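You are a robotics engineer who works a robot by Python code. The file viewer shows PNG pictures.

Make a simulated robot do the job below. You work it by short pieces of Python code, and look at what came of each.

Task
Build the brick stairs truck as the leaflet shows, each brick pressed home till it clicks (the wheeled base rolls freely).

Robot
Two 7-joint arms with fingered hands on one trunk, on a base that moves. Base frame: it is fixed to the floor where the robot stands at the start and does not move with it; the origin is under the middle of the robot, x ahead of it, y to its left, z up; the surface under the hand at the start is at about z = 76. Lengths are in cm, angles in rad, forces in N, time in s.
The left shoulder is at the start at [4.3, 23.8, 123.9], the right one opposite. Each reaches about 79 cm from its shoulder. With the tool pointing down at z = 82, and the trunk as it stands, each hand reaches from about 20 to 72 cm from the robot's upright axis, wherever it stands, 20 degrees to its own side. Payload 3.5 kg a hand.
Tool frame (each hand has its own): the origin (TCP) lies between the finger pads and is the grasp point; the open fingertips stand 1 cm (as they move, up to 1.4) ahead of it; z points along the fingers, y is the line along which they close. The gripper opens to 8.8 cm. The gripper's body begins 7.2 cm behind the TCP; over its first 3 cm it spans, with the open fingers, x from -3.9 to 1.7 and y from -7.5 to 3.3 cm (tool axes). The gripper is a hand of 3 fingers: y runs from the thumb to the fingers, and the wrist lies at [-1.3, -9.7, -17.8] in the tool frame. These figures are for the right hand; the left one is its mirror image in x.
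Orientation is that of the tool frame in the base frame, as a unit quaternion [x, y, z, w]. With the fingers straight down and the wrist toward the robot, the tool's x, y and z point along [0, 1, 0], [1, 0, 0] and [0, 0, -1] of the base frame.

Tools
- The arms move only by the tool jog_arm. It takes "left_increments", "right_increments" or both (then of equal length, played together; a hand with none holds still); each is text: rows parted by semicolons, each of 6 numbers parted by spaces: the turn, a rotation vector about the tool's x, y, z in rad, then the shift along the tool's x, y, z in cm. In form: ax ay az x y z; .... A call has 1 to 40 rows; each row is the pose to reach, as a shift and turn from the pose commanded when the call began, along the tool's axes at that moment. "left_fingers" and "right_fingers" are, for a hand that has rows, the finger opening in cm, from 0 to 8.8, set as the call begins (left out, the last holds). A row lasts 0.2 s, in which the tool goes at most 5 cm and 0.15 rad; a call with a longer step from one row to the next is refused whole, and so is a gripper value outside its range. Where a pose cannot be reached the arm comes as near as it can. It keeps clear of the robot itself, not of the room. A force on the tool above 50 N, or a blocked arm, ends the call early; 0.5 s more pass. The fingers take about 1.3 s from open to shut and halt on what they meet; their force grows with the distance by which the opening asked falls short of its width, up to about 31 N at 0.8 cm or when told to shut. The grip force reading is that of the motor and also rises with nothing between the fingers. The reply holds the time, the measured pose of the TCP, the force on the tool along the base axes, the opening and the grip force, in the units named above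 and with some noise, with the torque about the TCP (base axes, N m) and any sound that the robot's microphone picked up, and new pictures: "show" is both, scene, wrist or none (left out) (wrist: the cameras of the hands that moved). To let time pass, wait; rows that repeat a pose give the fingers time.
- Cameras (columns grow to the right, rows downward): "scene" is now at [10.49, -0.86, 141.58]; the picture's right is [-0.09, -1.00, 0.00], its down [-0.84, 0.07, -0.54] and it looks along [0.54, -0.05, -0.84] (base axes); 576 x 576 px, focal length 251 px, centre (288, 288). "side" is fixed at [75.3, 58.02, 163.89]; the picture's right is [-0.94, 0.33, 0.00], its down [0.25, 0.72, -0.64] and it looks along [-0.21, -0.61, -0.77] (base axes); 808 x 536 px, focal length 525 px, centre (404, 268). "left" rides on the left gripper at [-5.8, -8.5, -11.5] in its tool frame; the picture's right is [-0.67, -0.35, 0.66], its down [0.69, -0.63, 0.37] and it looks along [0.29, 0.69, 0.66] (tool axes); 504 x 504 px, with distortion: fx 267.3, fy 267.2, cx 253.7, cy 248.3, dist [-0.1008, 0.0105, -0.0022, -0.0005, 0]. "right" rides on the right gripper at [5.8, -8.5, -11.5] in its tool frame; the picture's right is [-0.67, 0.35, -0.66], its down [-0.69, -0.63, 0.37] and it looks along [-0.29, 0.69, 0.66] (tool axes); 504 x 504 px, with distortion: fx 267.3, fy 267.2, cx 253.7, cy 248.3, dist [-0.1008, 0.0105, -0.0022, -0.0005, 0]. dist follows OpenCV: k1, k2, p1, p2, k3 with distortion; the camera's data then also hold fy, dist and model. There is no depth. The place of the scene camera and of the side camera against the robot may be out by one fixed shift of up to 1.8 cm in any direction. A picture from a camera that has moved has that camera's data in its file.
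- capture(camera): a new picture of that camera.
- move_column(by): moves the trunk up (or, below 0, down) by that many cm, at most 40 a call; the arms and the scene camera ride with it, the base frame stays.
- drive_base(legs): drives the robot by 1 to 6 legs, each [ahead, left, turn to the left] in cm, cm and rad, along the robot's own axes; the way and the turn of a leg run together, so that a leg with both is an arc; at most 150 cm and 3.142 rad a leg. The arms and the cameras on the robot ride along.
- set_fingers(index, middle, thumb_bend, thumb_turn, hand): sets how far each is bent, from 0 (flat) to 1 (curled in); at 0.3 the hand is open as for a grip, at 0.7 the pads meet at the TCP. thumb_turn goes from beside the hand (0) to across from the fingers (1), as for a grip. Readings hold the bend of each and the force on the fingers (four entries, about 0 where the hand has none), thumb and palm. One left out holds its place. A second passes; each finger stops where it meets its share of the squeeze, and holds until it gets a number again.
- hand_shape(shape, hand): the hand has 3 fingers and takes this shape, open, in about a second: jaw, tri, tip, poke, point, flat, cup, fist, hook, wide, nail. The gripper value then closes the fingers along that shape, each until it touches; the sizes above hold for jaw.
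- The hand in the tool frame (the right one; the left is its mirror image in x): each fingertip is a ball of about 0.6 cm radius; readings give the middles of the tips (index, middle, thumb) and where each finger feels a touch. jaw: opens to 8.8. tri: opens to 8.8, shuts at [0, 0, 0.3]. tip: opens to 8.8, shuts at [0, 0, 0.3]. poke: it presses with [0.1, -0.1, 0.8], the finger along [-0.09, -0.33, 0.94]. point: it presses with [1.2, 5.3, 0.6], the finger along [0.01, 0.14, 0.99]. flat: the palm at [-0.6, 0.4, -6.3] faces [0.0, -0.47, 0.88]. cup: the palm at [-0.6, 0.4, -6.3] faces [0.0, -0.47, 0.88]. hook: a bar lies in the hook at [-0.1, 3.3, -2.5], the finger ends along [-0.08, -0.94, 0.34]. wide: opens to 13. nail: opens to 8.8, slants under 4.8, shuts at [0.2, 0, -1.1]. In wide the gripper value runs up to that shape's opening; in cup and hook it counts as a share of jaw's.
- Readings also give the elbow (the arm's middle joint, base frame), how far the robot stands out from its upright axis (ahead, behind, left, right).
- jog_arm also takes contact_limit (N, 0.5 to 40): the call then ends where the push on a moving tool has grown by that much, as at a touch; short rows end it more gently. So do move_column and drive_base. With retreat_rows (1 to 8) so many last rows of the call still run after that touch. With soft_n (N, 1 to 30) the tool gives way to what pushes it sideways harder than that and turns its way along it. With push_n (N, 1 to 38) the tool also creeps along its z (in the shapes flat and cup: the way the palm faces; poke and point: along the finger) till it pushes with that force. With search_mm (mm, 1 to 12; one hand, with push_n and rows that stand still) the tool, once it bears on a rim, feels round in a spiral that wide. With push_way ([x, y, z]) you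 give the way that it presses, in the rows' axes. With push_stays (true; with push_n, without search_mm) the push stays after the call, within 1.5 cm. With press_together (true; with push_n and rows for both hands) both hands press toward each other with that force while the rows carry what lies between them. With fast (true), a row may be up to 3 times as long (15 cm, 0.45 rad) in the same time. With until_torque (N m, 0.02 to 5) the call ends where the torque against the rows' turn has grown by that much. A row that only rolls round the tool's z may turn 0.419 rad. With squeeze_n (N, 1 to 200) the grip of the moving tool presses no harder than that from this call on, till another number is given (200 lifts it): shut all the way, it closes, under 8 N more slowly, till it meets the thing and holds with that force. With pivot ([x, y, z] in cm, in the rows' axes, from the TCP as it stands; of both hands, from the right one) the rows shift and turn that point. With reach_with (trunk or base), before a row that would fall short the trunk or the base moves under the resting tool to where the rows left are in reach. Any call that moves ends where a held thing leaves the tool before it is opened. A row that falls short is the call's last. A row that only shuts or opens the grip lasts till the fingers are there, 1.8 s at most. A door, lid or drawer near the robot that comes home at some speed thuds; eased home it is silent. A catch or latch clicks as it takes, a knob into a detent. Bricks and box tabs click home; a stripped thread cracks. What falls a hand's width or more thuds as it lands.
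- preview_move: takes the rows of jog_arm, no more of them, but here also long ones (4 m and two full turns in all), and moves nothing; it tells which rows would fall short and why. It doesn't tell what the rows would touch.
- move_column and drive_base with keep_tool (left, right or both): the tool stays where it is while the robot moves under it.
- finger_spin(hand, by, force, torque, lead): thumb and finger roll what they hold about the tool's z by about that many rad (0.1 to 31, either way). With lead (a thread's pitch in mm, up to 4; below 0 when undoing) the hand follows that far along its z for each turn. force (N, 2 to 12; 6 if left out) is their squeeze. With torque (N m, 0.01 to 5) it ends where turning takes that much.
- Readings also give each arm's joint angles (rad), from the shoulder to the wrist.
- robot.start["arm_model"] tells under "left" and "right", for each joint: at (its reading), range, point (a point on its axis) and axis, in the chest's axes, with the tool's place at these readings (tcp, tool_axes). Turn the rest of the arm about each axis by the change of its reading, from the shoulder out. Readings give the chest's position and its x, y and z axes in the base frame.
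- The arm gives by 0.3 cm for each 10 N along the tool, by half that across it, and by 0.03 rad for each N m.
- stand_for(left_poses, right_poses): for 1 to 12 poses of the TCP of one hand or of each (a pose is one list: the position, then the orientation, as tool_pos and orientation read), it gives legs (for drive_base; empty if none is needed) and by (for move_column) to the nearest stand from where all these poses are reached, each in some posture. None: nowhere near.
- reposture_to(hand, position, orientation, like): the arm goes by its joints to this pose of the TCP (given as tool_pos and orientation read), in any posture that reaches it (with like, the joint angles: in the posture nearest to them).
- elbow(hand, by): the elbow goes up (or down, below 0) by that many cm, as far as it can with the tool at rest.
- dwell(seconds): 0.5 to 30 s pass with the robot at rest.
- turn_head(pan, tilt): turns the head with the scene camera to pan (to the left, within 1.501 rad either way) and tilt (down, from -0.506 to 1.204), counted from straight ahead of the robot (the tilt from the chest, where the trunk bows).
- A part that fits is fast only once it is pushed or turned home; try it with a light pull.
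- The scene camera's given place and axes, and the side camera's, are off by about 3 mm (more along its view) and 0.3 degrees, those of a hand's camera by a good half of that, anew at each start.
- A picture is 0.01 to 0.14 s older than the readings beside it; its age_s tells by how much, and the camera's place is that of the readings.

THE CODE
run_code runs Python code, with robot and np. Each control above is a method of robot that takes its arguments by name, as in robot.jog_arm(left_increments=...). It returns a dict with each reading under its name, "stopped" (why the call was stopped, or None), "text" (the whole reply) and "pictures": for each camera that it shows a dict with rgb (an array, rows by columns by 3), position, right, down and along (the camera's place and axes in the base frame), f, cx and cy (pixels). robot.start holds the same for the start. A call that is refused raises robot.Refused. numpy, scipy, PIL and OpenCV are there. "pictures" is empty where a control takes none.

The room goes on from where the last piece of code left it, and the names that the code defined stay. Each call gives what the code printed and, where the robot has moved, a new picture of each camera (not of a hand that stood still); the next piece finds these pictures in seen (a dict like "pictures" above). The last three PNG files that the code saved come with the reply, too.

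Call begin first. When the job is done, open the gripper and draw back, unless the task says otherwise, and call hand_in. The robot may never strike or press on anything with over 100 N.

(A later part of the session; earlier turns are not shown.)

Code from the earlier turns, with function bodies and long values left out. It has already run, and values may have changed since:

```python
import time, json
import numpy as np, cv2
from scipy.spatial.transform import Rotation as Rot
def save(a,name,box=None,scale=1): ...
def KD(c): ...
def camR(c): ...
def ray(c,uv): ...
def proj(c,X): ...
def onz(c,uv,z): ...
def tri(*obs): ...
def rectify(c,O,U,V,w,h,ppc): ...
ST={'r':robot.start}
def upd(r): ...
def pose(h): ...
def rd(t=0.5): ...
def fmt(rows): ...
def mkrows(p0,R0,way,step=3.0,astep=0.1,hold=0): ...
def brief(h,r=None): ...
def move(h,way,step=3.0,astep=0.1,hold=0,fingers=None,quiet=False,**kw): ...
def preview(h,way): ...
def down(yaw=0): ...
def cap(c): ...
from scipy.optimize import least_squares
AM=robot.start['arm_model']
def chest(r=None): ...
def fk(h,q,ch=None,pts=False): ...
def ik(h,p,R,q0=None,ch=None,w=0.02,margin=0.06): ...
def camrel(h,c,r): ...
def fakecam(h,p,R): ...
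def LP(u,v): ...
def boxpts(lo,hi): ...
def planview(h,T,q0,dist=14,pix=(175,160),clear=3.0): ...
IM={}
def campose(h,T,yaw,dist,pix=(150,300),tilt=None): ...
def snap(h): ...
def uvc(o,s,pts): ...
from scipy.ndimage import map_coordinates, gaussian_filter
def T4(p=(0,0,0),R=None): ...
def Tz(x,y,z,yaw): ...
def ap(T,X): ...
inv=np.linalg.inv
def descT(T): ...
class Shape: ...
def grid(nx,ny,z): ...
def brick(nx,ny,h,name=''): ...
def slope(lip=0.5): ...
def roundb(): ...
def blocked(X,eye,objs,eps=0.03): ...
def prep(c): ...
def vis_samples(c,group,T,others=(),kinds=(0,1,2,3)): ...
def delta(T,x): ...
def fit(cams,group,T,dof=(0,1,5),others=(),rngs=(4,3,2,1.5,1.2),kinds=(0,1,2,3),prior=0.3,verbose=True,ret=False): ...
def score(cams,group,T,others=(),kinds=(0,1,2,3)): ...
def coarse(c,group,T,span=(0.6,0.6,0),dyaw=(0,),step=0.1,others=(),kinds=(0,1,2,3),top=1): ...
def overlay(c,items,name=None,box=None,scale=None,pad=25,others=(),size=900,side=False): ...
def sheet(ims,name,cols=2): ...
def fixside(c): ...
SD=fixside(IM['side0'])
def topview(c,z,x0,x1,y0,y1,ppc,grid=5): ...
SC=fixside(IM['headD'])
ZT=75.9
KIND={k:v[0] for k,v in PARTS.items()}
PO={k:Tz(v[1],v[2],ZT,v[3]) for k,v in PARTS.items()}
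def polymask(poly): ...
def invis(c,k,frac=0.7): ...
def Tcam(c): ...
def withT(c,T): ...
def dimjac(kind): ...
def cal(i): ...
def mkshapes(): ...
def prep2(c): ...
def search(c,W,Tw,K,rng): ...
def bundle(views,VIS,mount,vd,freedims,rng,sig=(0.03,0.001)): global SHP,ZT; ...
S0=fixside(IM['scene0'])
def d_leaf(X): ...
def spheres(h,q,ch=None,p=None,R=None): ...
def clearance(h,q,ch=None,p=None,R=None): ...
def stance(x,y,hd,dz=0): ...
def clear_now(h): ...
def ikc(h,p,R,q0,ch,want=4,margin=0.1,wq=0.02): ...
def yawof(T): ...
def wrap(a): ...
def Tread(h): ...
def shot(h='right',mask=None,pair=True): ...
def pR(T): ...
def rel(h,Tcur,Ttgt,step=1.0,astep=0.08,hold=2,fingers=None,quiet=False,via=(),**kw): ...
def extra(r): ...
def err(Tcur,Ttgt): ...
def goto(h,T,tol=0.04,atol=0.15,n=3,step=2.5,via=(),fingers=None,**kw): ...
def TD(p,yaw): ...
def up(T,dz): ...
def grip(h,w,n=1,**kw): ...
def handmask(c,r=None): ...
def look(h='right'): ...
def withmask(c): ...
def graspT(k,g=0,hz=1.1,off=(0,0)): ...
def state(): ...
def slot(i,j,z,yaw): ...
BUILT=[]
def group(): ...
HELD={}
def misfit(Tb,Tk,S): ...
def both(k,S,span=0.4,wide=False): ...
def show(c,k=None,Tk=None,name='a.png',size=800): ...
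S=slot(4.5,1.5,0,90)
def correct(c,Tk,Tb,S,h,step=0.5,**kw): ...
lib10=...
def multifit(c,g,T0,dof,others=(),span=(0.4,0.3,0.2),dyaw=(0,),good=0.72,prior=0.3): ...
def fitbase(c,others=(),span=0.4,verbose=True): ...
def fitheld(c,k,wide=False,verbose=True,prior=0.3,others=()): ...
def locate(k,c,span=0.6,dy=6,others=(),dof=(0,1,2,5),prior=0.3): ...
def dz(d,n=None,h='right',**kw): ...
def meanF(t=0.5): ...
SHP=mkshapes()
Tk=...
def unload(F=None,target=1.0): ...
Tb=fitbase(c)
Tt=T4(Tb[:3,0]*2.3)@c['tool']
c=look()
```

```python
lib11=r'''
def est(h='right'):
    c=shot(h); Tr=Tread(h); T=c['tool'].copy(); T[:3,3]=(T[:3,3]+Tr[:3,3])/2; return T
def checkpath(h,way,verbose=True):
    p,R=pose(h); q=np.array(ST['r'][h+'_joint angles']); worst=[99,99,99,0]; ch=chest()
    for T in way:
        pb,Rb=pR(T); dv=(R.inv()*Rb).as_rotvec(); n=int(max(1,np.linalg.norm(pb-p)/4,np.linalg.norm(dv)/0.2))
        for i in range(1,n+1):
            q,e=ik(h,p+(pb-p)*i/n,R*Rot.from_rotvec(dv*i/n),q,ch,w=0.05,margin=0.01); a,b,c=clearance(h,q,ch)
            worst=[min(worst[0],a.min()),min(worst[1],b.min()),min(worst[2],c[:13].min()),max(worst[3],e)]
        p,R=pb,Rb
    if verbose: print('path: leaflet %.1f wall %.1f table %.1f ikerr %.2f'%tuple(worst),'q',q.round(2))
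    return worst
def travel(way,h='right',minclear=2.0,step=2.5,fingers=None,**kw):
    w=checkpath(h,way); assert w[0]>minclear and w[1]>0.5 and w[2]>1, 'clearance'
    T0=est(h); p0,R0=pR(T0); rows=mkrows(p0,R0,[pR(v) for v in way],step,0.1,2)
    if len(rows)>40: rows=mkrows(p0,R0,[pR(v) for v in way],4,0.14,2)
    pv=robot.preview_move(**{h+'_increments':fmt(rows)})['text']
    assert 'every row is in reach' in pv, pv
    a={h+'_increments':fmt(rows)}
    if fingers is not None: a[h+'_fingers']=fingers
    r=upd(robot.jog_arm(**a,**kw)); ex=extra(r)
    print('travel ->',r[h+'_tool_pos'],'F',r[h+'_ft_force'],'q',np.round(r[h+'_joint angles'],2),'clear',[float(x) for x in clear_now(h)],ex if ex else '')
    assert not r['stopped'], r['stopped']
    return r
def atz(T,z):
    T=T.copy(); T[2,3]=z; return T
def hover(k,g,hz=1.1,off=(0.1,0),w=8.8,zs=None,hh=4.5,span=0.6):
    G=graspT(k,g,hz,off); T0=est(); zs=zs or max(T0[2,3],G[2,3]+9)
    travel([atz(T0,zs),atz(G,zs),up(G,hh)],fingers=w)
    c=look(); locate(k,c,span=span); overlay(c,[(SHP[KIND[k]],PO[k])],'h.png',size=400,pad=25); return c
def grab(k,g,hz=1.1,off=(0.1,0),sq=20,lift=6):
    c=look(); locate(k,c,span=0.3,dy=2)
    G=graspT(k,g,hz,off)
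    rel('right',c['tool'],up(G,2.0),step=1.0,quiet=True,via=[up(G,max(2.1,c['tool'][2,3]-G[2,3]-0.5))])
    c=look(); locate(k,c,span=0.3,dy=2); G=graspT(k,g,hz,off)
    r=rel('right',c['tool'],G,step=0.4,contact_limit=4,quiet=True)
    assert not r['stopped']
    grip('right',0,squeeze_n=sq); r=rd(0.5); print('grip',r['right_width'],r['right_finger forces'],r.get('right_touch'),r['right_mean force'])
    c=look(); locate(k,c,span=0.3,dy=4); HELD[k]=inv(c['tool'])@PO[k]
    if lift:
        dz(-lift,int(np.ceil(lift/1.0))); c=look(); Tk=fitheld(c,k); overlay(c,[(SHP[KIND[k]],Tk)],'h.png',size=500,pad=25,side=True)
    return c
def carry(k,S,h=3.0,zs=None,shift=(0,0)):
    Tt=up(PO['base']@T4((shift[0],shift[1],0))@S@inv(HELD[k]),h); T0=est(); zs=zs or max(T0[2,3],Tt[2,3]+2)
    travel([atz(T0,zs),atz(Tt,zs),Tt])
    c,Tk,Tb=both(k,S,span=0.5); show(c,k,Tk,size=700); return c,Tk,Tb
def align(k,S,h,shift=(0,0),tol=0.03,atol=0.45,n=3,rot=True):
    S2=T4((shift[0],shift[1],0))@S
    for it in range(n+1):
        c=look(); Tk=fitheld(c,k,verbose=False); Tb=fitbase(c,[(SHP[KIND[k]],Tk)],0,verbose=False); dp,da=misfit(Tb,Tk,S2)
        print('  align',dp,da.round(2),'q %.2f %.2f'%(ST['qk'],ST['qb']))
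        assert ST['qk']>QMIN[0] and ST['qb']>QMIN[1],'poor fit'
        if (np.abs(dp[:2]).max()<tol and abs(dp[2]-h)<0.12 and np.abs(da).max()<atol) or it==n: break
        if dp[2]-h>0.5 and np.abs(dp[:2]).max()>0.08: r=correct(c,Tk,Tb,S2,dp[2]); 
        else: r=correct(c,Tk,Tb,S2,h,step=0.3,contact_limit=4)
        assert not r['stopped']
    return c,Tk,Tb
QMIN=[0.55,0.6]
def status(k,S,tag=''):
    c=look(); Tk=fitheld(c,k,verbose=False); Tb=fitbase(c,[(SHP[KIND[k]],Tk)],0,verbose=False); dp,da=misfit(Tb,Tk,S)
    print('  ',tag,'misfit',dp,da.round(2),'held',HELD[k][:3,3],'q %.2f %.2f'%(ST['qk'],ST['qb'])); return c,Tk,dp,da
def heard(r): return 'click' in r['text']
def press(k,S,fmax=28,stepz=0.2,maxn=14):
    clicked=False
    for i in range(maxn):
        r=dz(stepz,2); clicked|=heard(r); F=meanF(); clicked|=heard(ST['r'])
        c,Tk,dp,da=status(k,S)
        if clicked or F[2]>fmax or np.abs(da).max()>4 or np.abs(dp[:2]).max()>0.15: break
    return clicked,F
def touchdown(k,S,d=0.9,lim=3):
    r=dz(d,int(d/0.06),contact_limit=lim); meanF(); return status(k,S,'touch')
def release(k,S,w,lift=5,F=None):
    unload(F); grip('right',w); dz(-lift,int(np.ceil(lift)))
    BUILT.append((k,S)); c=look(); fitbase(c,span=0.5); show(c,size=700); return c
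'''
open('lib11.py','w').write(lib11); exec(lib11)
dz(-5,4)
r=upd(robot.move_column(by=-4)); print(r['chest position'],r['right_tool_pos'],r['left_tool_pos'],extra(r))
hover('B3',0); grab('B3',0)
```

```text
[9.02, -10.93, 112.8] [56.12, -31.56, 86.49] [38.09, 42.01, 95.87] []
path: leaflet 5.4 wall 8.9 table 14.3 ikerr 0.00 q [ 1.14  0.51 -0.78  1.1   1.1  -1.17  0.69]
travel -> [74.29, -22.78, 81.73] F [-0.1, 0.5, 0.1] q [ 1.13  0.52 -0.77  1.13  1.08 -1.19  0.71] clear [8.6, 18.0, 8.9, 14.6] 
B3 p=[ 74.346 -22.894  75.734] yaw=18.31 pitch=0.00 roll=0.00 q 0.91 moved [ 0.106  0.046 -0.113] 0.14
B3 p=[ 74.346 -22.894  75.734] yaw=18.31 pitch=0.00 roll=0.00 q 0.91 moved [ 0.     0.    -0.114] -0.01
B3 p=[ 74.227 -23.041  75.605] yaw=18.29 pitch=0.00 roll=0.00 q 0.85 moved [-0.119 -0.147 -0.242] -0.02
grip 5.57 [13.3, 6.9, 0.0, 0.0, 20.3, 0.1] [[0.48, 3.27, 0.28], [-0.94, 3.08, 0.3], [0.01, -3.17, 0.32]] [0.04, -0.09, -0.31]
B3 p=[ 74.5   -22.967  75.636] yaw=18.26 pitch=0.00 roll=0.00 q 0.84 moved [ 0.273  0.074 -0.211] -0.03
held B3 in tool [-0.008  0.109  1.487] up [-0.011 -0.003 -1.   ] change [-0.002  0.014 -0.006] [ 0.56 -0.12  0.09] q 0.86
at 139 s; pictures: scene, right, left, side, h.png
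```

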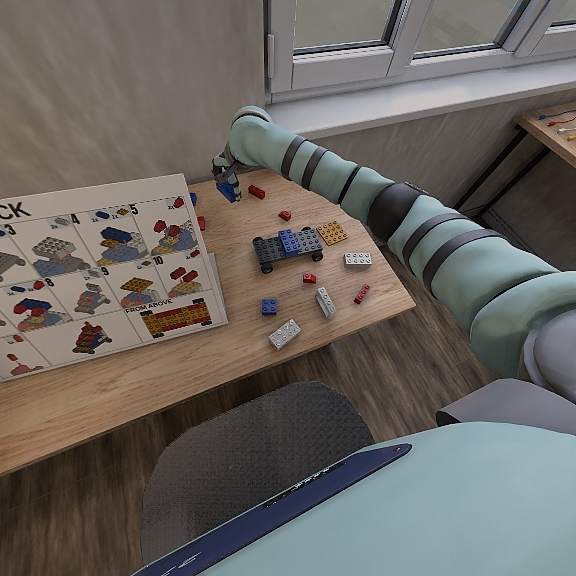

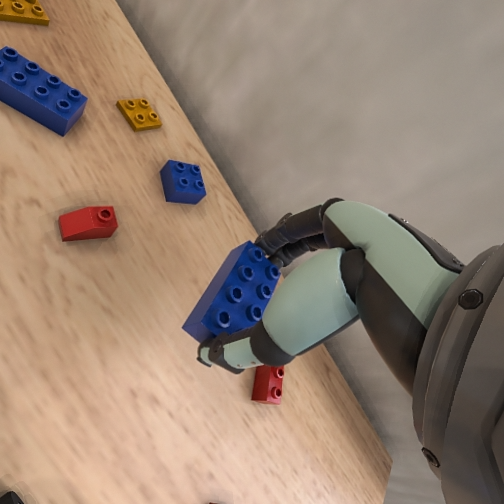

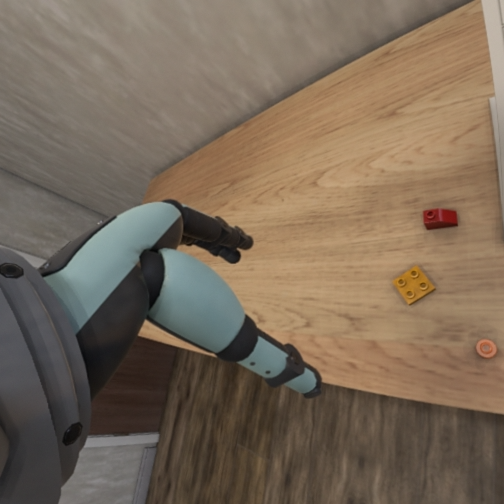

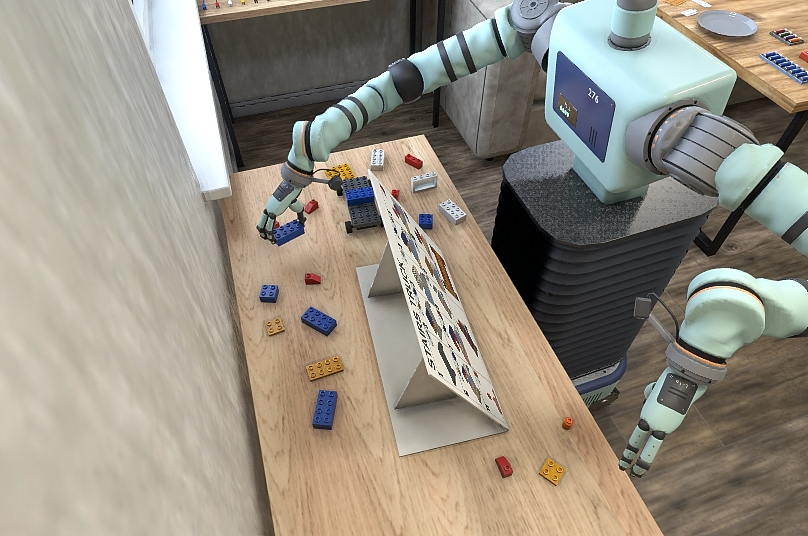

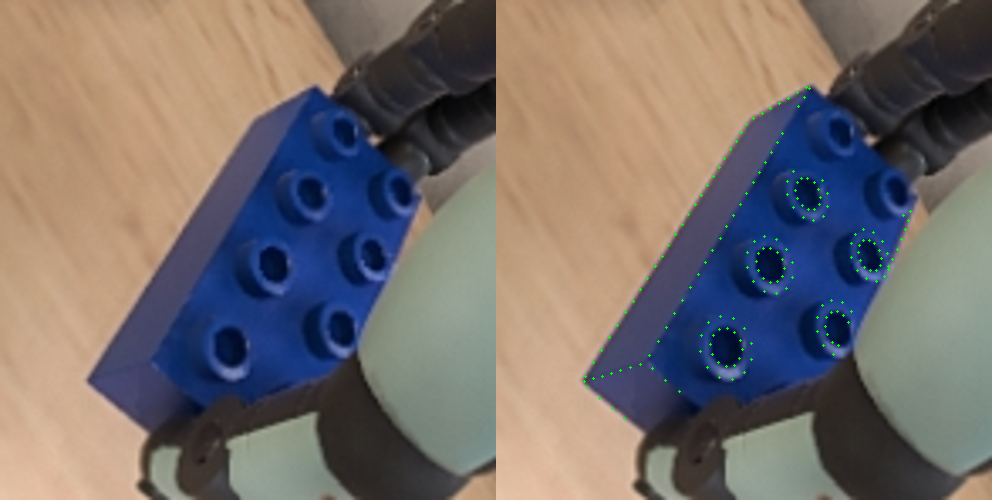

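```python
k='B3'; S=slot(2.5,1.5,0,90)
travel([TD((72,-28,87),10)])
carry(k,S,3.0,shift=(-0.3,0))
align(k,S,1.2,shift=(-0.2,0),tol=0.08)
c,Tk,Tb=align(k,S,0.7)
touchdown(k,S)
```

```text
path: leaflet 8.4 wall 11.0 table 18.7 ikerr 0.00 q [ 1.06  0.67 -0.66  1.39  1.13 -1.43  0.95]
travel -> [71.98, -28.0, 86.99] F [0.6, -0.6, 0.3] q [ 1.08  0.7  -0.71  1.4   1.15 -1.41  0.98] clear [8.4, 18.0, 11.0, 19.5] 
path: leaflet 5.9 wall 11.0 table 16.1 ikerr 0.00 q [ 0.83  0.87 -0.84  2.07  1.05 -1.82  1.79]
travel -> [56.46, -28.23, 83.49] F [0.1, -0.2, 0.1] q [ 0.78  0.83 -0.77  2.07  1.05 -1.87  1.75] clear [6.4, 18.0, 26.5, 15.3] 
held B3 in tool [0.025 0.126 1.447] up [-0.001  0.    -1.   ] change [0.017 0.033 0.039] [-0.57  0.19  0.17] q 0.79
base p=[ 56.277 -31.634  78.785] yaw=-94.87 pitch=0.00 roll=0.00 q 0.79 moved [ 0.041  0.041 -0.257]
  misfit [-0.292 -0.038  3.141] [-0.36 -0.78  0.49]
  align [-0.093 -0.041  3.142] [-0.48 -0.79  0.46] q 0.77 0.80
  align [0.015 0.054 3.151] [ 0.22  0.1  -0.05] q 0.80 0.81
  align [ 0.032 -0.033  1.18 ] [ 0.16 -0.02 -0.12] q 0.80 0.78
  align [-0.169 -0.034  1.182] [ 0.16 -0.04 -0.16] q 0.79 0.78
  align [-0.048 -0.024  0.697] [-0.35  0.13 -0.07] q 0.80 0.76
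  align [-0.029 -0.008  0.693] [0.19 0.01 0.47] q 0.80 0.75
  align [0.05  0.03  0.666] [ 0.08 -0.17 -0.08] q 0.81 0.78
  >> ["stopped in row 9 (right hand): the force on the tool changed by as much as was asked; the commanded pose now lies on the row's line, as far along as the tool got"]
  F [1.1, -0.09, 0.8] M [-0.04, -0.05, -0.01] fingers [13.9, 7.2, 0.0, 0.1, 19.8, 0.1] 
   touch misfit [ 0.006 -0.009  0.363] [-0.18  0.36 -0.09] held [0.047 0.141 1.424] q 0.79 0.78
at 151 s; pictures: scene, right, side, a.png
```

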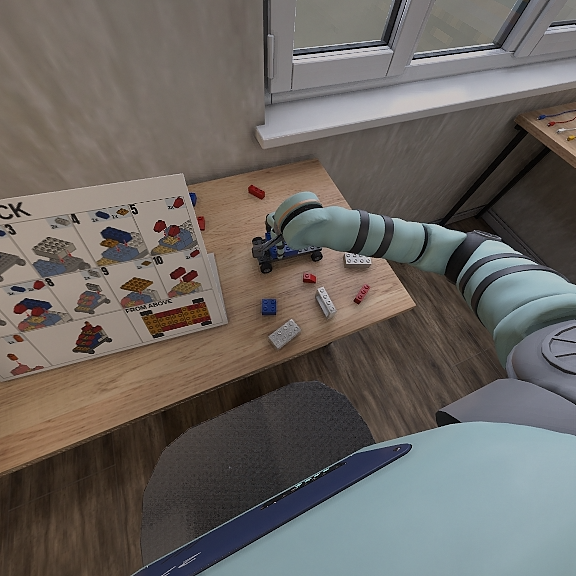

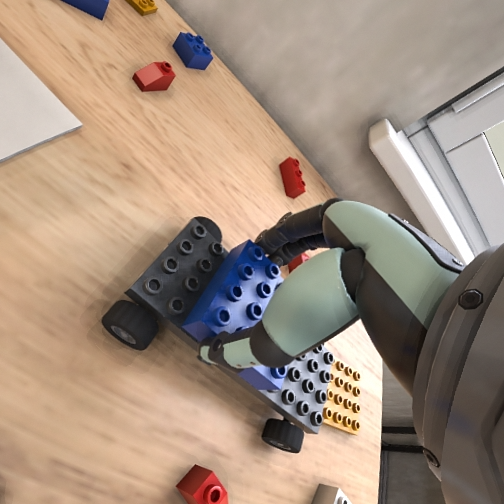

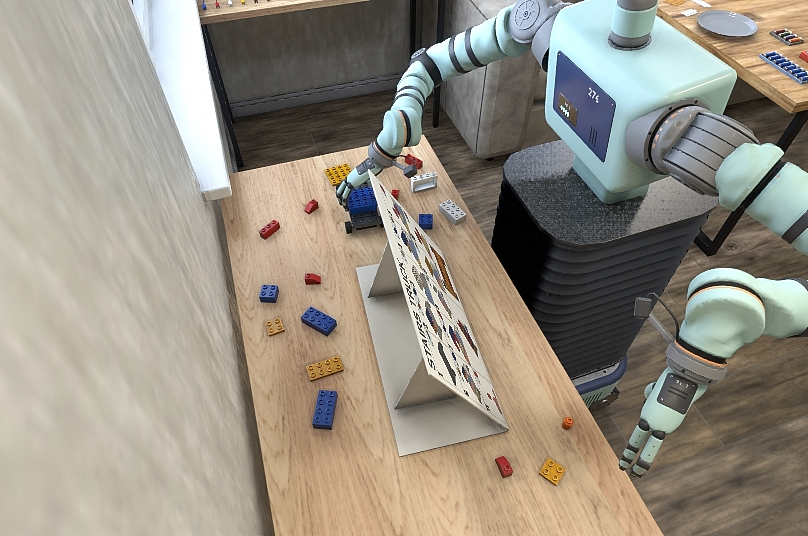

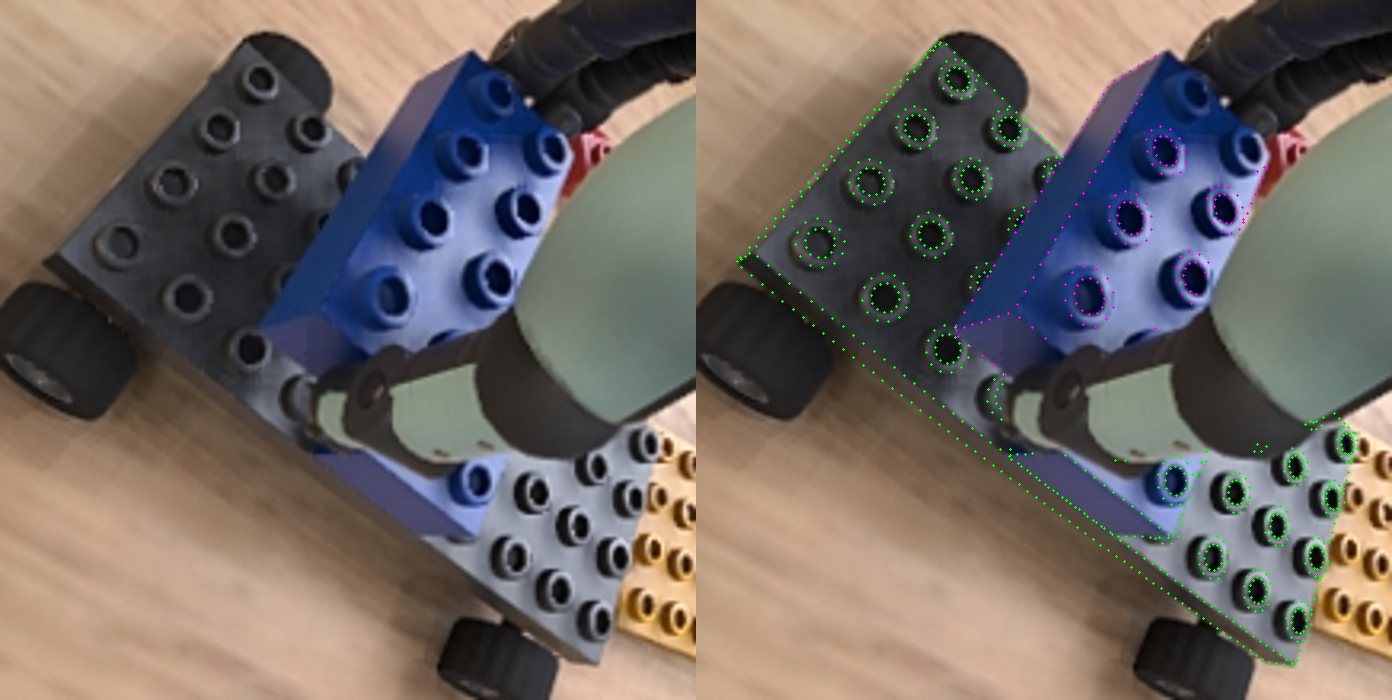

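```python
ok,F=press(k,S,stepz=0.25)
if ok: release(k,S,8.4,F=F)
```

```text
F [1.91, -0.05, 5.27] M [-0.01, -0.01, 0.0] fingers [14.0, 7.8, 0.1, 0.0, 19.8, 0.1] 
    misfit [0.011 0.011 0.338] [ 0.03  0.24 -0.13] held [0.046 0.174 1.392] q 0.80 0.77
  F [1.43, 0.03, 8.36] M [-0.01, 0.0, -0.02] fingers [13.9, 7.6, 0.0, 0.0, 19.8, 0.0] 
    misfit [0.011 0.006 0.327] [-0.21  0.36 -0.12] held [0.046 0.16  1.362] q 0.77 0.79
  F [1.05, 0.09, 13.36] M [-0.02, -0.01, 0.01] fingers [13.6, 7.4, 0.0, 0.1, 20.1, 0.0] 
    misfit [0.019 0.025 0.297] [0.05 0.8  0.02] held [0.04  0.164 1.331] q 0.77 0.75
  F [1.03, 0.28, 18.6] M [-0.01, 0.01, 0.02] fingers [13.8, 7.7, 0.1, 0.1, 20.2, 0.1] 
    misfit [0.025 0.034 0.257] [ 0.17  1.02 -0.08] held [0.044 0.164 1.272] q 0.78 0.77
  F [0.86, 0.01, 20.17] M [0.01, -0.01, -0.02] fingers [13.6, 7.3, 0.0, 0.0, 20.3, 0.0] 
    misfit [0.025 0.047 0.225] [ 0.3   1.55 -0.13] held [0.046 0.165 1.26 ] q 0.79 0.79
  F [0.78, -0.57, 20.33] M [0.0, -0.01, 0.01] fingers [13.5, 7.6, 0.0, 0.1, 20.3, 0.0] 
    misfit [0.032 0.065 0.02 ] [0.56 1.49 0.04] held [0.031 0.189 1.272] q 0.78 0.79
  >> ['heard: click']
  F [1.07, 0.19, 23.24] M [0.02, 0.0, 0.04] fingers [13.7, 7.7, 0.0, 0.0, 20.4, 0.0] 
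    misfit [ 0.023  0.05  -0.029] [0.35 0.3  0.08] held [0.022 0.179 1.191] q 0.77 0.76
  F [0.02, -0.07, 5.01] M [-0.01, -0.05, 0.0] fingers [13.4, 6.8, 0.1, 0.0, 20.2, 0.1] 
  F [0.51, -0.36, 2.8] M [0.0, -0.05, -0.01] fingers [13.5, 6.9, 0.1, 0.0, 19.9, 0.0] 
  F [1.46, -0.14, 1.37] M [-0.01, -0.05, 0.03] fingers [14.0, 7.1, 0.0, 0.0, 19.3, 0.0] 
base p=[ 56.34  -31.758  78.977] yaw=-95.03 pitch=0.00 roll=0.00 q 0.81 moved [ 0.005 -0.154  0.102]
at 169 s; pictures: scene, right, side, a.png
```

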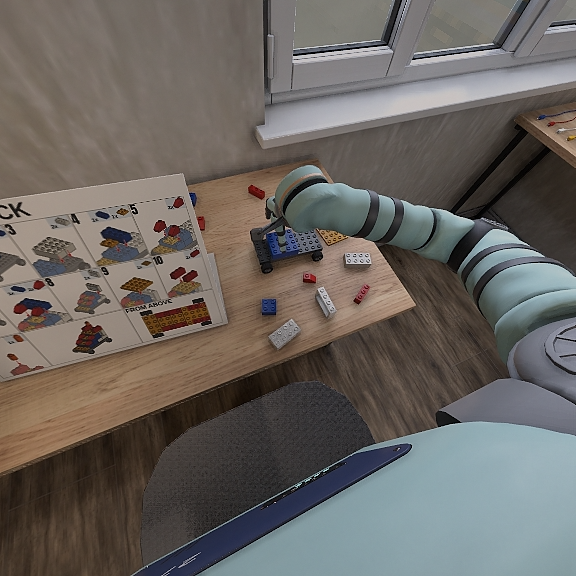

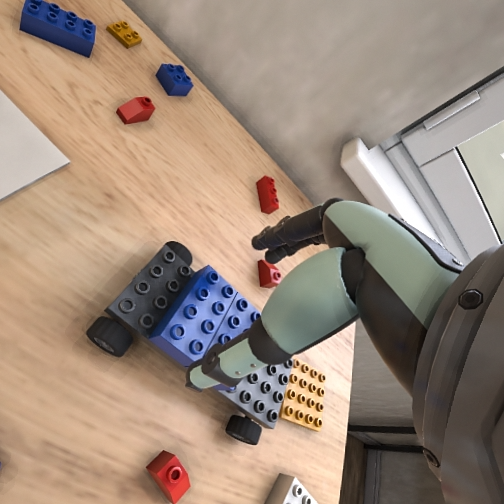

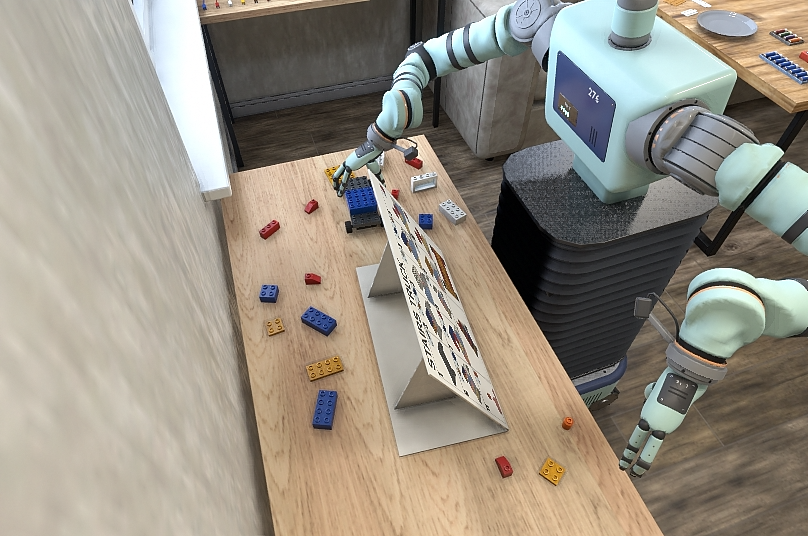

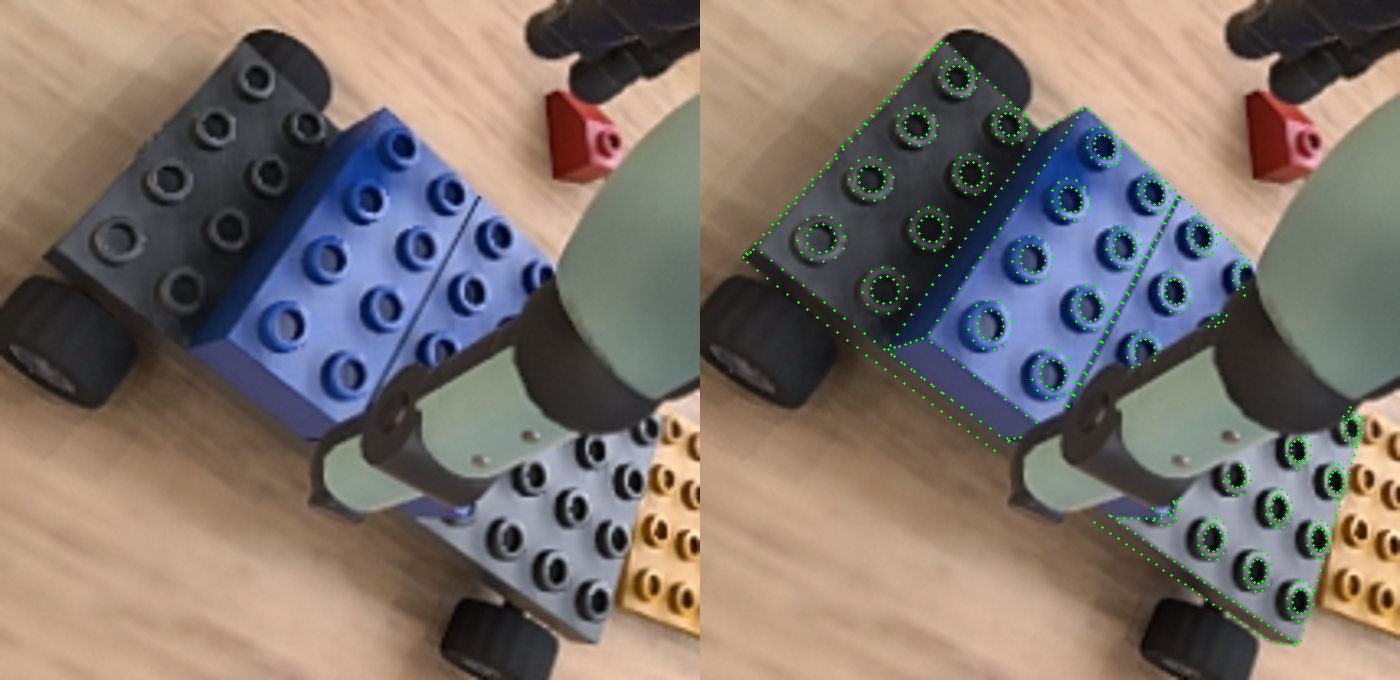

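```python
hr=fixside(IM['headR'])
print('dining table',onz(hr,[(488,226),(575,224),(520,290),(575,375)],75).round(0).tolist(),'sofa',onz(hr,[(362,290),(430,310),(500,300)],0).round(0).tolist())
print('robot base edge',[onz(SD,[(668,385),(645,410),(600,427)],z).round(0)[:,:2].tolist() for z in (15,22,30)])
def chain(h,way,q,ch,want=6):
    out=[]
    for name,T in way:
        p,R=pR(T); q,e,a,b=ikc(h,p,R,q,ch,want=want,wq=0.05); out.append(q)
        print('  %-8s e%.2f leaf %.1f wall %.1f'%(name,e,a,b),q.round(2),'elbow',fk(h,q,ch,True)[2][3].round(0))
    return out
for ry,dzc in ((-12,5),(-12,12),(0,10)):
    ch=stance(12,ry,90,dzc); print(ry,dzc)
    chain('right',[('stage',TD((70,-22,78),90)),('stageup',TD((72,-22,88),90)),('S1',graspT('S1',90)),('BB1',graspT('BB1',90)),('B2',graspT('B2',90)),('B2long',graspT('B2',180)),('YPa',graspT('YPa',90)),('YPa0',graspT('YPa',0)),('YP24',graspT('YP24',90)),('B1',graspT('B1',0))],[0.2,1.2,-0.3,1.3,1.0,-1.3,1.2],ch)
```

```text
dining table [[-78.0, -111.0, 75.0], [-122.0, -121.0, 75.0], [-76.0, -74.0, 75.0], [-77.0, -43.0, 75.0]] sofa [[-44.0, -127.0, 0.0], [-91.0, -117.0, 0.0], [-146.0, -134.0, 0.0]]
robot base edge [[[-26.0, 12.0], [-14.0, 17.0], [2.0, 17.0]], [[-21.0, 14.0], [-10.0, 19.0], [5.0, 19.0]], [[-16.0, 17.0], [-5.0, 21.0], [9.0, 21.0]]]
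-12 5
  stage    e0.01 leaf 12.4 wall 11.4 [-0.78  1.23 -0.89  1.11  0.66  1.07  0.01] elbow [ 62. -24. 122.]
  stageup  e0.00 leaf 14.5 wall 9.4 [-0.91  1.56 -1.04  1.38  0.83  1.3  -0.14] elbow [ 65. -19. 130.]
  S1       e0.00 leaf 8.1 wall 12.5 [-0.66  1.35 -0.93  1.32  1.16  0.82  0.01] elbow [ 64. -20. 123.]
  BB1      e0.00 leaf 9.5 wall 3.4 [-0.43  1.26 -1.12  0.81  0.85  0.91  0.54] elbow [ 63. -18. 119.]
  B2       e0.13 leaf 2.9 wall 10.2 [-0.21  1.5  -1.25  1.58  2.31  0.76 -0.35] elbow [ 66. -12. 124.]
  B2long   e0.00 leaf 8.5 wall 2.2 [ 0.09  1.35 -1.69  0.87  0.37  1.22  0.05] elbow [ 65.  -9. 119.]
  YPa      e0.08 leaf 6.1 wall -1.3 [-0.05  1.16 -1.62  0.41  0.6   1.25  0.52] elbow [ 62. -12. 114.]
  YPa0     e0.01 leaf 5.9 wall 1.0 [-0.5   1.31 -0.56  1.33  0.39 -0.64  2.49] elbow [ 64. -17. 121.]
  YP24     e0.00 leaf 6.8 wall 6.2 [-0.35  1.22 -0.47  1.09 -0.3   0.47  1.21] elbow [ 64. -15. 117.]
  B1       e0.01 leaf 5.3 wall 8.4 [-0.04  1.28 -0.8   1.11  0.14  0.01  1.55] elbow [ 64.  -9. 118.]
-12 12
  stage    e0.00 leaf 11.1 wall 11.4 [-0.57  0.94 -0.9   0.65  0.38  1.13  0.19] elbow [ 58. -24. 120.]
  stageup  e0.00 leaf 14.9 wall 9.4 [-0.88  1.28 -0.78  1.14  0.59  1.08  0.08] elbow [ 62. -24. 131.]
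  S1       e0.00 leaf 7.5 wall 12.5 [-0.58  1.03 -0.73  0.95  0.72  0.69  0.31] elbow [ 60. -22. 122.]
  BB1      e1.33 leaf 5.7 wall 4.5 [-0.21  0.94 -1.46  0.3   0.91  0.99  0.67] elbow [ 58. -16. 116.]
  B2       e0.15 leaf 2.4 wall 10.2 [-0.08  1.26 -1.38  1.26  2.24  0.7  -0.23] elbow [ 64. -11. 124.]
  B2long   e0.87 leaf 5.2 wall 3.2 [ 0.04  0.98 -1.63  0.3   0.23  1.37  0.15] elbow [ 59.  -9. 116.]
  YPa      e3.05 leaf 6.5 wall 2.2 [-0.04  1.   -1.55  0.3   0.62  1.07  0.53] elbow [ 60. -11. 117.]
  YPa0     e0.01 leaf 5.3 wall 1.0 [-0.09  1.19 -1.18  0.98  0.19 -0.48  2.87] elbow [ 63. -11. 122.]
  YP24     e0.01 leaf 5.6 wall 6.2 [ 0.07  1.08 -1.23  0.63  0.39  0.72  0.71] elbow [ 61.  -8. 119.]
  B1       e0.06 leaf 3.7 wall 8.4 [ 0.32  1.07 -1.51  0.66  1.11  0.35  0.78] elbow [ 61.  -2. 119.]
0 10
  stage    e1.99 leaf 4.5 wall 13.1 [-0.63  0.8  -1.12  0.3   0.45  1.45  0.07] elbow [ 54. -15. 116.]
  stageup  e0.00 leaf 10.1 wall 9.4 [-0.79  1.1  -1.23  0.67  0.58  1.61 -0.06] elbow [ 60. -15. 125.]
  S1       e0.07 leaf 3.6 wall 12.5 [-0.69  0.89 -0.7   0.65  0.42  1.04  0.35] elbow [ 57. -14. 119.]
  BB1      e3.05 leaf 4.1 wall 5.4 [-0.42  0.93 -1.44  0.3   0.96  1.14  0.54] elbow [ 58.  -9. 116.]
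  B2       e0.15 leaf 2.2 wall 10.2 [-0.34  1.27 -1.35  1.26  1.9   0.88 -0.  ] elbow [ 64.  -5. 123.]
  B2long   e0.83 leaf 4.6 wall 3.1 [-0.21  0.99 -1.49  0.3   0.19  1.52 -0.06] elbow [ 59.  -4. 115.]
  YPa      e3.52 leaf 5.7 wall 2.6 [-0.26  1.01 -1.54  0.3   0.7   1.25  0.35] elbow [ 60.  -5. 116.]
  YPa0     e0.01 leaf 5.3 wall 1.0 [-0.24  1.25 -1.38  1.05  2.51  0.53  0.2 ] elbow [ 64.  -3. 122.]
  YP24     e0.00 leaf 6.4 wall 6.2 [ 0.02  1.21 -1.73  0.83  0.99  1.04  0.21] elbow [ 63.   2. 120.]
  B1       e0.01 leaf 5.2 wall 8.4 [ 0.04  1.27 -1.43  1.02  1.43  0.55  0.29] elbow [ 64.   3. 122.]
at 169 s; pictures: none, as the robot has not moved
```

```python
def stance(x,y,hd,dz=0):
    Rz=Rot.from_euler('z',hd,degrees=True).as_matrix()
    return np.array([x,y,0])+Rz@np.array([-1.0-0.29*min(dz,0),0,123.5+dz]), Rz@Rot.from_euler('y',0.0585-0.009*min(dz,0)).as_matrix()
def ikd(h,T,q0,ch,want=7):
    p,R=pR(T); rg=np.array(AM[h]['range']); lo=rg[:,0]+.15; hi=rg[:,1]-.15; lo[3]=0.5; hi[5]=-0.3
    q0=np.clip(np.array(q0,float),lo+1e-3,hi-1e-3); Rm=R.as_matrix()
    def f(q):
        pp,RR=fk(h,q,ch); a,b,c=clearance(h,q,ch)
        return np.r_[pp-p,20*cv2.Rodrigues(Rm.T@RR)[0].ravel(),0.03*(q-q0),0.05*np.minimum(a-want,0)]
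    s=least_squares(f,q0,bounds=(lo,hi),max_nfev=30); a,b,c=clearance(h,s.x,ch)
    return s.x,np.linalg.norm(s.fun[:6]),a.min(),b.min()
t0=time.time()
for k,g in [('S1',90),('BB1',90),('BB1',0),('B2',90),('B2',180),('YPa',0),('YP24',90),('B1',0)]:
    G=graspT(k,g); print(k,g)
    for hd,x in ((70,10),(90,13)):
        out=[]
        for dy in (-35,-25,-15,-5):
            ch=stance(x,G[1,3]+dy+(8 if hd==70 else 0),hd,0)
            q,e,a,b=ikd('right',G,[0.3,1.3,-0.6,1.2,1.2,-0.9,0.6],ch)
            out.append('dy%d: '%dy+('cl%.1f j4 %.2f j6 %.2f j5 %.1f j7 %.1f'%(a,q[3],q[5],q[4],q[6]) if e<0.15 else '-'))
        print('   ',hd,' | '.join(out))
print(time.time()-t0)
```

```text
S1 90
    70 dy-35: cl10.3 j4 1.21 j6 -0.61 j5 1.3 j7 0.1 | dy-25: cl10.3 j4 1.42 j6 -0.47 j5 1.4 j7 -0.0 | dy-15: cl10.3 j4 1.49 j6 -0.41 j5 1.7 j7 -0.4 | dy-5: cl10.3 j4 1.46 j6 -0.60 j5 2.0 j7 -0.8
    90 dy-35: cl10.3 j4 1.35 j6 -0.47 j5 1.1 j7 0.5 | dy-25: cl10.3 j4 1.55 j6 -0.31 j5 1.0 j7 0.5 | dy-15: - | dy-5: -
BB1 90
    70 dy-35: cl14.6 j4 0.54 j6 -0.75 j5 1.7 j7 -0.6 | dy-25: cl15.1 j4 0.91 j6 -0.72 j5 1.8 j7 -0.5 | dy-15: cl13.6 j4 1.02 j6 -0.69 j5 2.0 j7 -0.7 | dy-5: cl10.3 j4 0.98 j6 -0.82 j5 2.2 j7 -1.0
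    90 dy-35: cl17.1 j4 0.86 j6 -0.49 j5 1.8 j7 -0.3 | dy-25: cl16.9 j4 1.12 j6 -0.41 j5 1.9 j7 -0.4 | dy-15: cl15.7 j4 1.22 j6 -0.47 j5 2.0 j7 -0.7 | dy-5: cl13.2 j4 1.19 j6 -0.52 j5 2.5 j7 -1.1
BB1 0
    70 dy-35: - | dy-25: cl5.9 j4 1.06 j6 -1.40 j5 1.0 j7 2.3 | dy-15: cl5.8 j4 1.31 j6 -1.26 j5 1.0 j7 2.3 | dy-5: cl5.8 j4 1.44 j6 -0.82 j5 0.9 j7 2.7
    90 dy-35: cl6.1 j4 0.78 j6 -1.51 j5 0.8 j7 2.2 | dy-25: cl7.3 j4 1.22 j6 -1.38 j5 1.1 j7 2.5 | dy-15: cl7.3 j4 1.46 j6 -1.09 j5 1.1 j7 2.7 | dy-5: cl7.0 j4 1.56 j6 -0.95 j5 0.9 j7 2.8
B2 90
    70 dy-35: cl3.2 j4 1.30 j6 -0.91 j5 0.7 j7 1.2 | dy-25: cl2.8 j4 1.52 j6 -0.80 j5 0.7 j7 1.3 | dy-15: cl2.5 j4 1.66 j6 -0.55 j5 -0.2 j7 2.6 | dy-5: cl1.9 j4 1.65 j6 -0.48 j5 -0.6 j7 2.9
    90 dy-35: cl3.2 j4 1.42 j6 -0.92 j5 0.7 j7 1.5 | dy-25: cl3.2 j4 1.65 j6 -0.73 j5 0.4 j7 2.1 | dy-15: cl3.2 j4 1.77 j6 -0.72 j5 -0.1 j7 2.8 | dy-5: cl2.9 j4 1.75 j6 -0.64 j5 -0.5 j7 2.9
B2 180
    70 dy-35: - | dy-25: cl6.1 j4 0.74 j6 -1.26 j5 2.7 j7 -1.5 | dy-15: cl5.5 j4 0.92 j6 -1.27 j5 2.7 j7 -1.6 | dy-5: cl3.3 j4 0.92 j6 -1.39 j5 2.7 j7 -1.7
    90 dy-35: cl8.2 j4 0.62 j6 -1.19 j5 2.7 j7 -1.5 | dy-25: cl9.6 j4 0.99 j6 -1.06 j5 2.7 j7 -1.5 | dy-15: cl8.0 j4 1.13 j6 -1.18 j5 2.5 j7 -1.5 | dy-5: cl6.7 j4 1.14 j6 -1.19 j5 2.7 j7 -1.8
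YPa 0
    70 dy-35: cl3.3 j4 0.80 j6 -0.96 j5 1.0 j7 1.8 | dy-25: cl4.7 j4 1.18 j6 -0.91 j5 0.9 j7 2.0 | dy-15: cl5.2 j4 1.37 j6 -0.74 j5 0.7 j7 2.2 | dy-5: cl5.4 j4 1.43 j6 -0.52 j5 0.3 j7 2.6
    90 dy-35: cl5.5 j4 1.00 j6 -1.07 j5 1.0 j7 2.0 | dy-25: cl6.8 j4 1.33 j6 -0.93 j5 0.9 j7 2.3 | dy-15: cl7.0 j4 1.51 j6 -0.77 j5 0.6 j7 2.5 | dy-5: cl6.7 j4 1.56 j6 -0.66 j5 0.3 j7 2.8
YP24 90
    70 dy-35: cl4.2 j4 0.85 j6 -0.58 j5 2.7 j7 -1.1 | dy-25: cl5.2 j4 1.11 j6 -0.53 j5 2.7 j7 -1.3 | dy-15: cl4.1 j4 1.20 j6 -0.62 j5 2.7 j7 -1.4 | dy-5: cl2.1 j4 1.16 j6 -0.81 j5 2.7 j7 -1.5
    90 dy-35: cl6.8 j4 1.06 j6 -0.45 j5 2.4 j7 -0.9 | dy-25: cl6.8 j4 1.27 j6 -0.45 j5 2.4 j7 -1.0 | dy-15: cl6.6 j4 1.36 j6 -0.45 j5 2.7 j7 -1.4 | dy-5: cl4.5 j4 1.34 j6 -0.65 j5 2.7 j7 -1.5
B1 0
    70 dy-35: cl3.1 j4 1.02 j6 -0.30 j5 1.7 j7 -0.0 | dy-25: cl3.1 j4 1.25 j6 -0.30 j5 1.7 j7 -0.1 | dy-15: cl2.2 j4 1.32 j6 -0.30 j5 2.0 j7 -0.6 | dy-5: cl1.6 j4 1.29 j6 -0.36 j5 2.7 j7 -1.3
    90 dy-35: cl5.4 j4 1.19 j6 -0.30 j5 1.2 j7 0.5 | dy-25: cl5.0 j4 1.39 j6 -0.30 j5 1.2 j7 0.4 | dy-15: cl3.2 j4 1.48 j6 -0.30 j5 1.5 j7 -0.1 | dy-5: cl2.3 j4 1.45 j6 -0.30 j5 2.2 j7 -1.0
14.537098169326782
at 169 s; pictures: none, as the robot has not moved
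```

```python
print('leg foot',onz(SC,(386,306),0),onz(S0,(381,374),0),' leg at z=60',onz(SC,(400,297),40),onz(SC,(415,287),60))
save(IM['headD']['rgb'],'a.png',(300,250,520,360),4)
def sweep(ca,cb,ys,zs):
    out=[]
    for x in np.arange(86,104,1.0):
        A=[]
        for c in (ca,cb):
            g=rectify(c,(x,ys[1],zs[1]),(0,-1,0),(0,0,-1),ys[1]-ys[0],zs[1]-zs[0],4).astype(float).mean(2); A.append(gaussian_filter(g,1)-gaussian_filter(g,6))
        out.append((float(x),round(float(np.corrcoef(A[0].ravel(),A[1].ravel())[0,1]),2)))
    print(out)
sweep(cal(2),cal(3),(-32,-10),(80,94)); sweep(cal(0),cal(3),(-32,-10),(80,96)); sweep(cal(4),cal(3),(-32,-15),(80,100))
```

```text
leg foot [ 43.378 -56.149   0.   ] [ 42.864 -55.65    0.   ]  leg at z=60 [ 37.473 -46.236  40.   ] [ 35.303 -42.375  60.   ]
[(86.0, 0.03), (87.0, 0.02), (88.0, 0.02), (89.0, 0.01), (90.0, 0.01), (91.0, -0.0), (92.0, -0.0), (93.0, -0.0), (94.0, -0.0), (95.0, -0.0), (96.0, 0.0), (97.0, 0.0), (98.0, -0.0), (99.0, 0.0), (100.0, 0.01), (101.0, 0.01), (102.0, 0.01), (103.0, 0.01)]
[(86.0, 0.02), (87.0, 0.01), (88.0, 0.01), (89.0, 0.01), (90.0, -0.0), (91.0, -0.01), (92.0, -0.01), (93.0, -0.01), (94.0, -0.01), (95.0, -0.0), (96.0, -0.0), (97.0, -0.0), (98.0, -0.0), (99.0, -0.0), (100.0, -0.0), (101.0, -0.0), (102.0, -0.0), (103.0, -0.0)]
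[(86.0, 0.11), (87.0, 0.12), (88.0, 0.12), (89.0, 0.06), (90.0, -0.01), (91.0, -0.07), (92.0, -0.08), (93.0, -0.06), (94.0, -0.03), (95.0, -0.01), (96.0, 0.02), (97.0, 0.03), (98.0, 0.05), (99.0, 0.04), (100.0, 0.02), (101.0, -0.01), (102.0, -0.01), (103.0, -0.0)]
at 169 s; pictures: a.png
```

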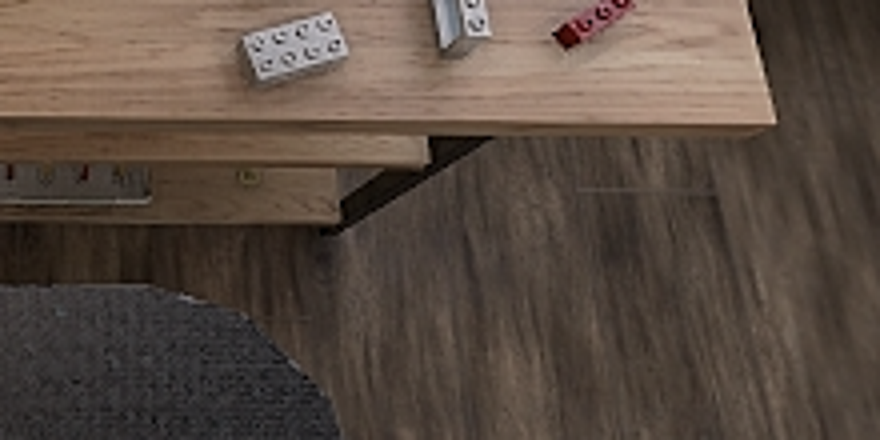

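```python
print('skirting',onz(S0,[(480,295),(520,292),(560,289)],0).round(1).tolist(), onz(SC,[(500,238),(540,238)],0).round(1).tolist())
travel([TD((56,-38,92),0)])
r=upd(robot.move_column(by=10)); print(r['chest position'],r['right_tool_pos'],r['left_tool_pos'],r['trunk travel left (down, up)'])
r=upd(robot.drive_base(legs=[[-25,-12,0]])); print(r['robot x, y, heading'],extra(r))
r=upd(robot.turn_head(pan=0,tilt=0.9)); SB=fixside(r['pictures']['scene']); save(SB['rgb'],'a.png',(0,200,500,450),3)
```

```text
skirting [[87.2, -135.6, 0.0], [87.2, -163.4, 0.0], [87.3, -191.8, 0.0]] [[86.7, -132.2, 0.0], [86.7, -157.0, 0.0]]
path: leaflet 12.3 wall 26.8 table 17.3 ikerr 0.00 q [ 0.62  1.06 -0.33  2.16  1.35 -1.81  1.4 ]
travel -> [55.8, -38.08, 92.14] F [0.8, -0.2, 1.0] q [ 0.7   1.21 -0.47  2.18  1.35 -1.66  1.45] clear [18.0, 18.0, 27.2, 22.9] 
[5.98, -10.85, 123.39] [56.0, -38.1, 101.87] [38.24, 42.04, 105.78] [-31.0, 14.5]
[-17.7, -22.95, -0.005] []
at 177 s; pictures: scene, right, left, side, a.png
```

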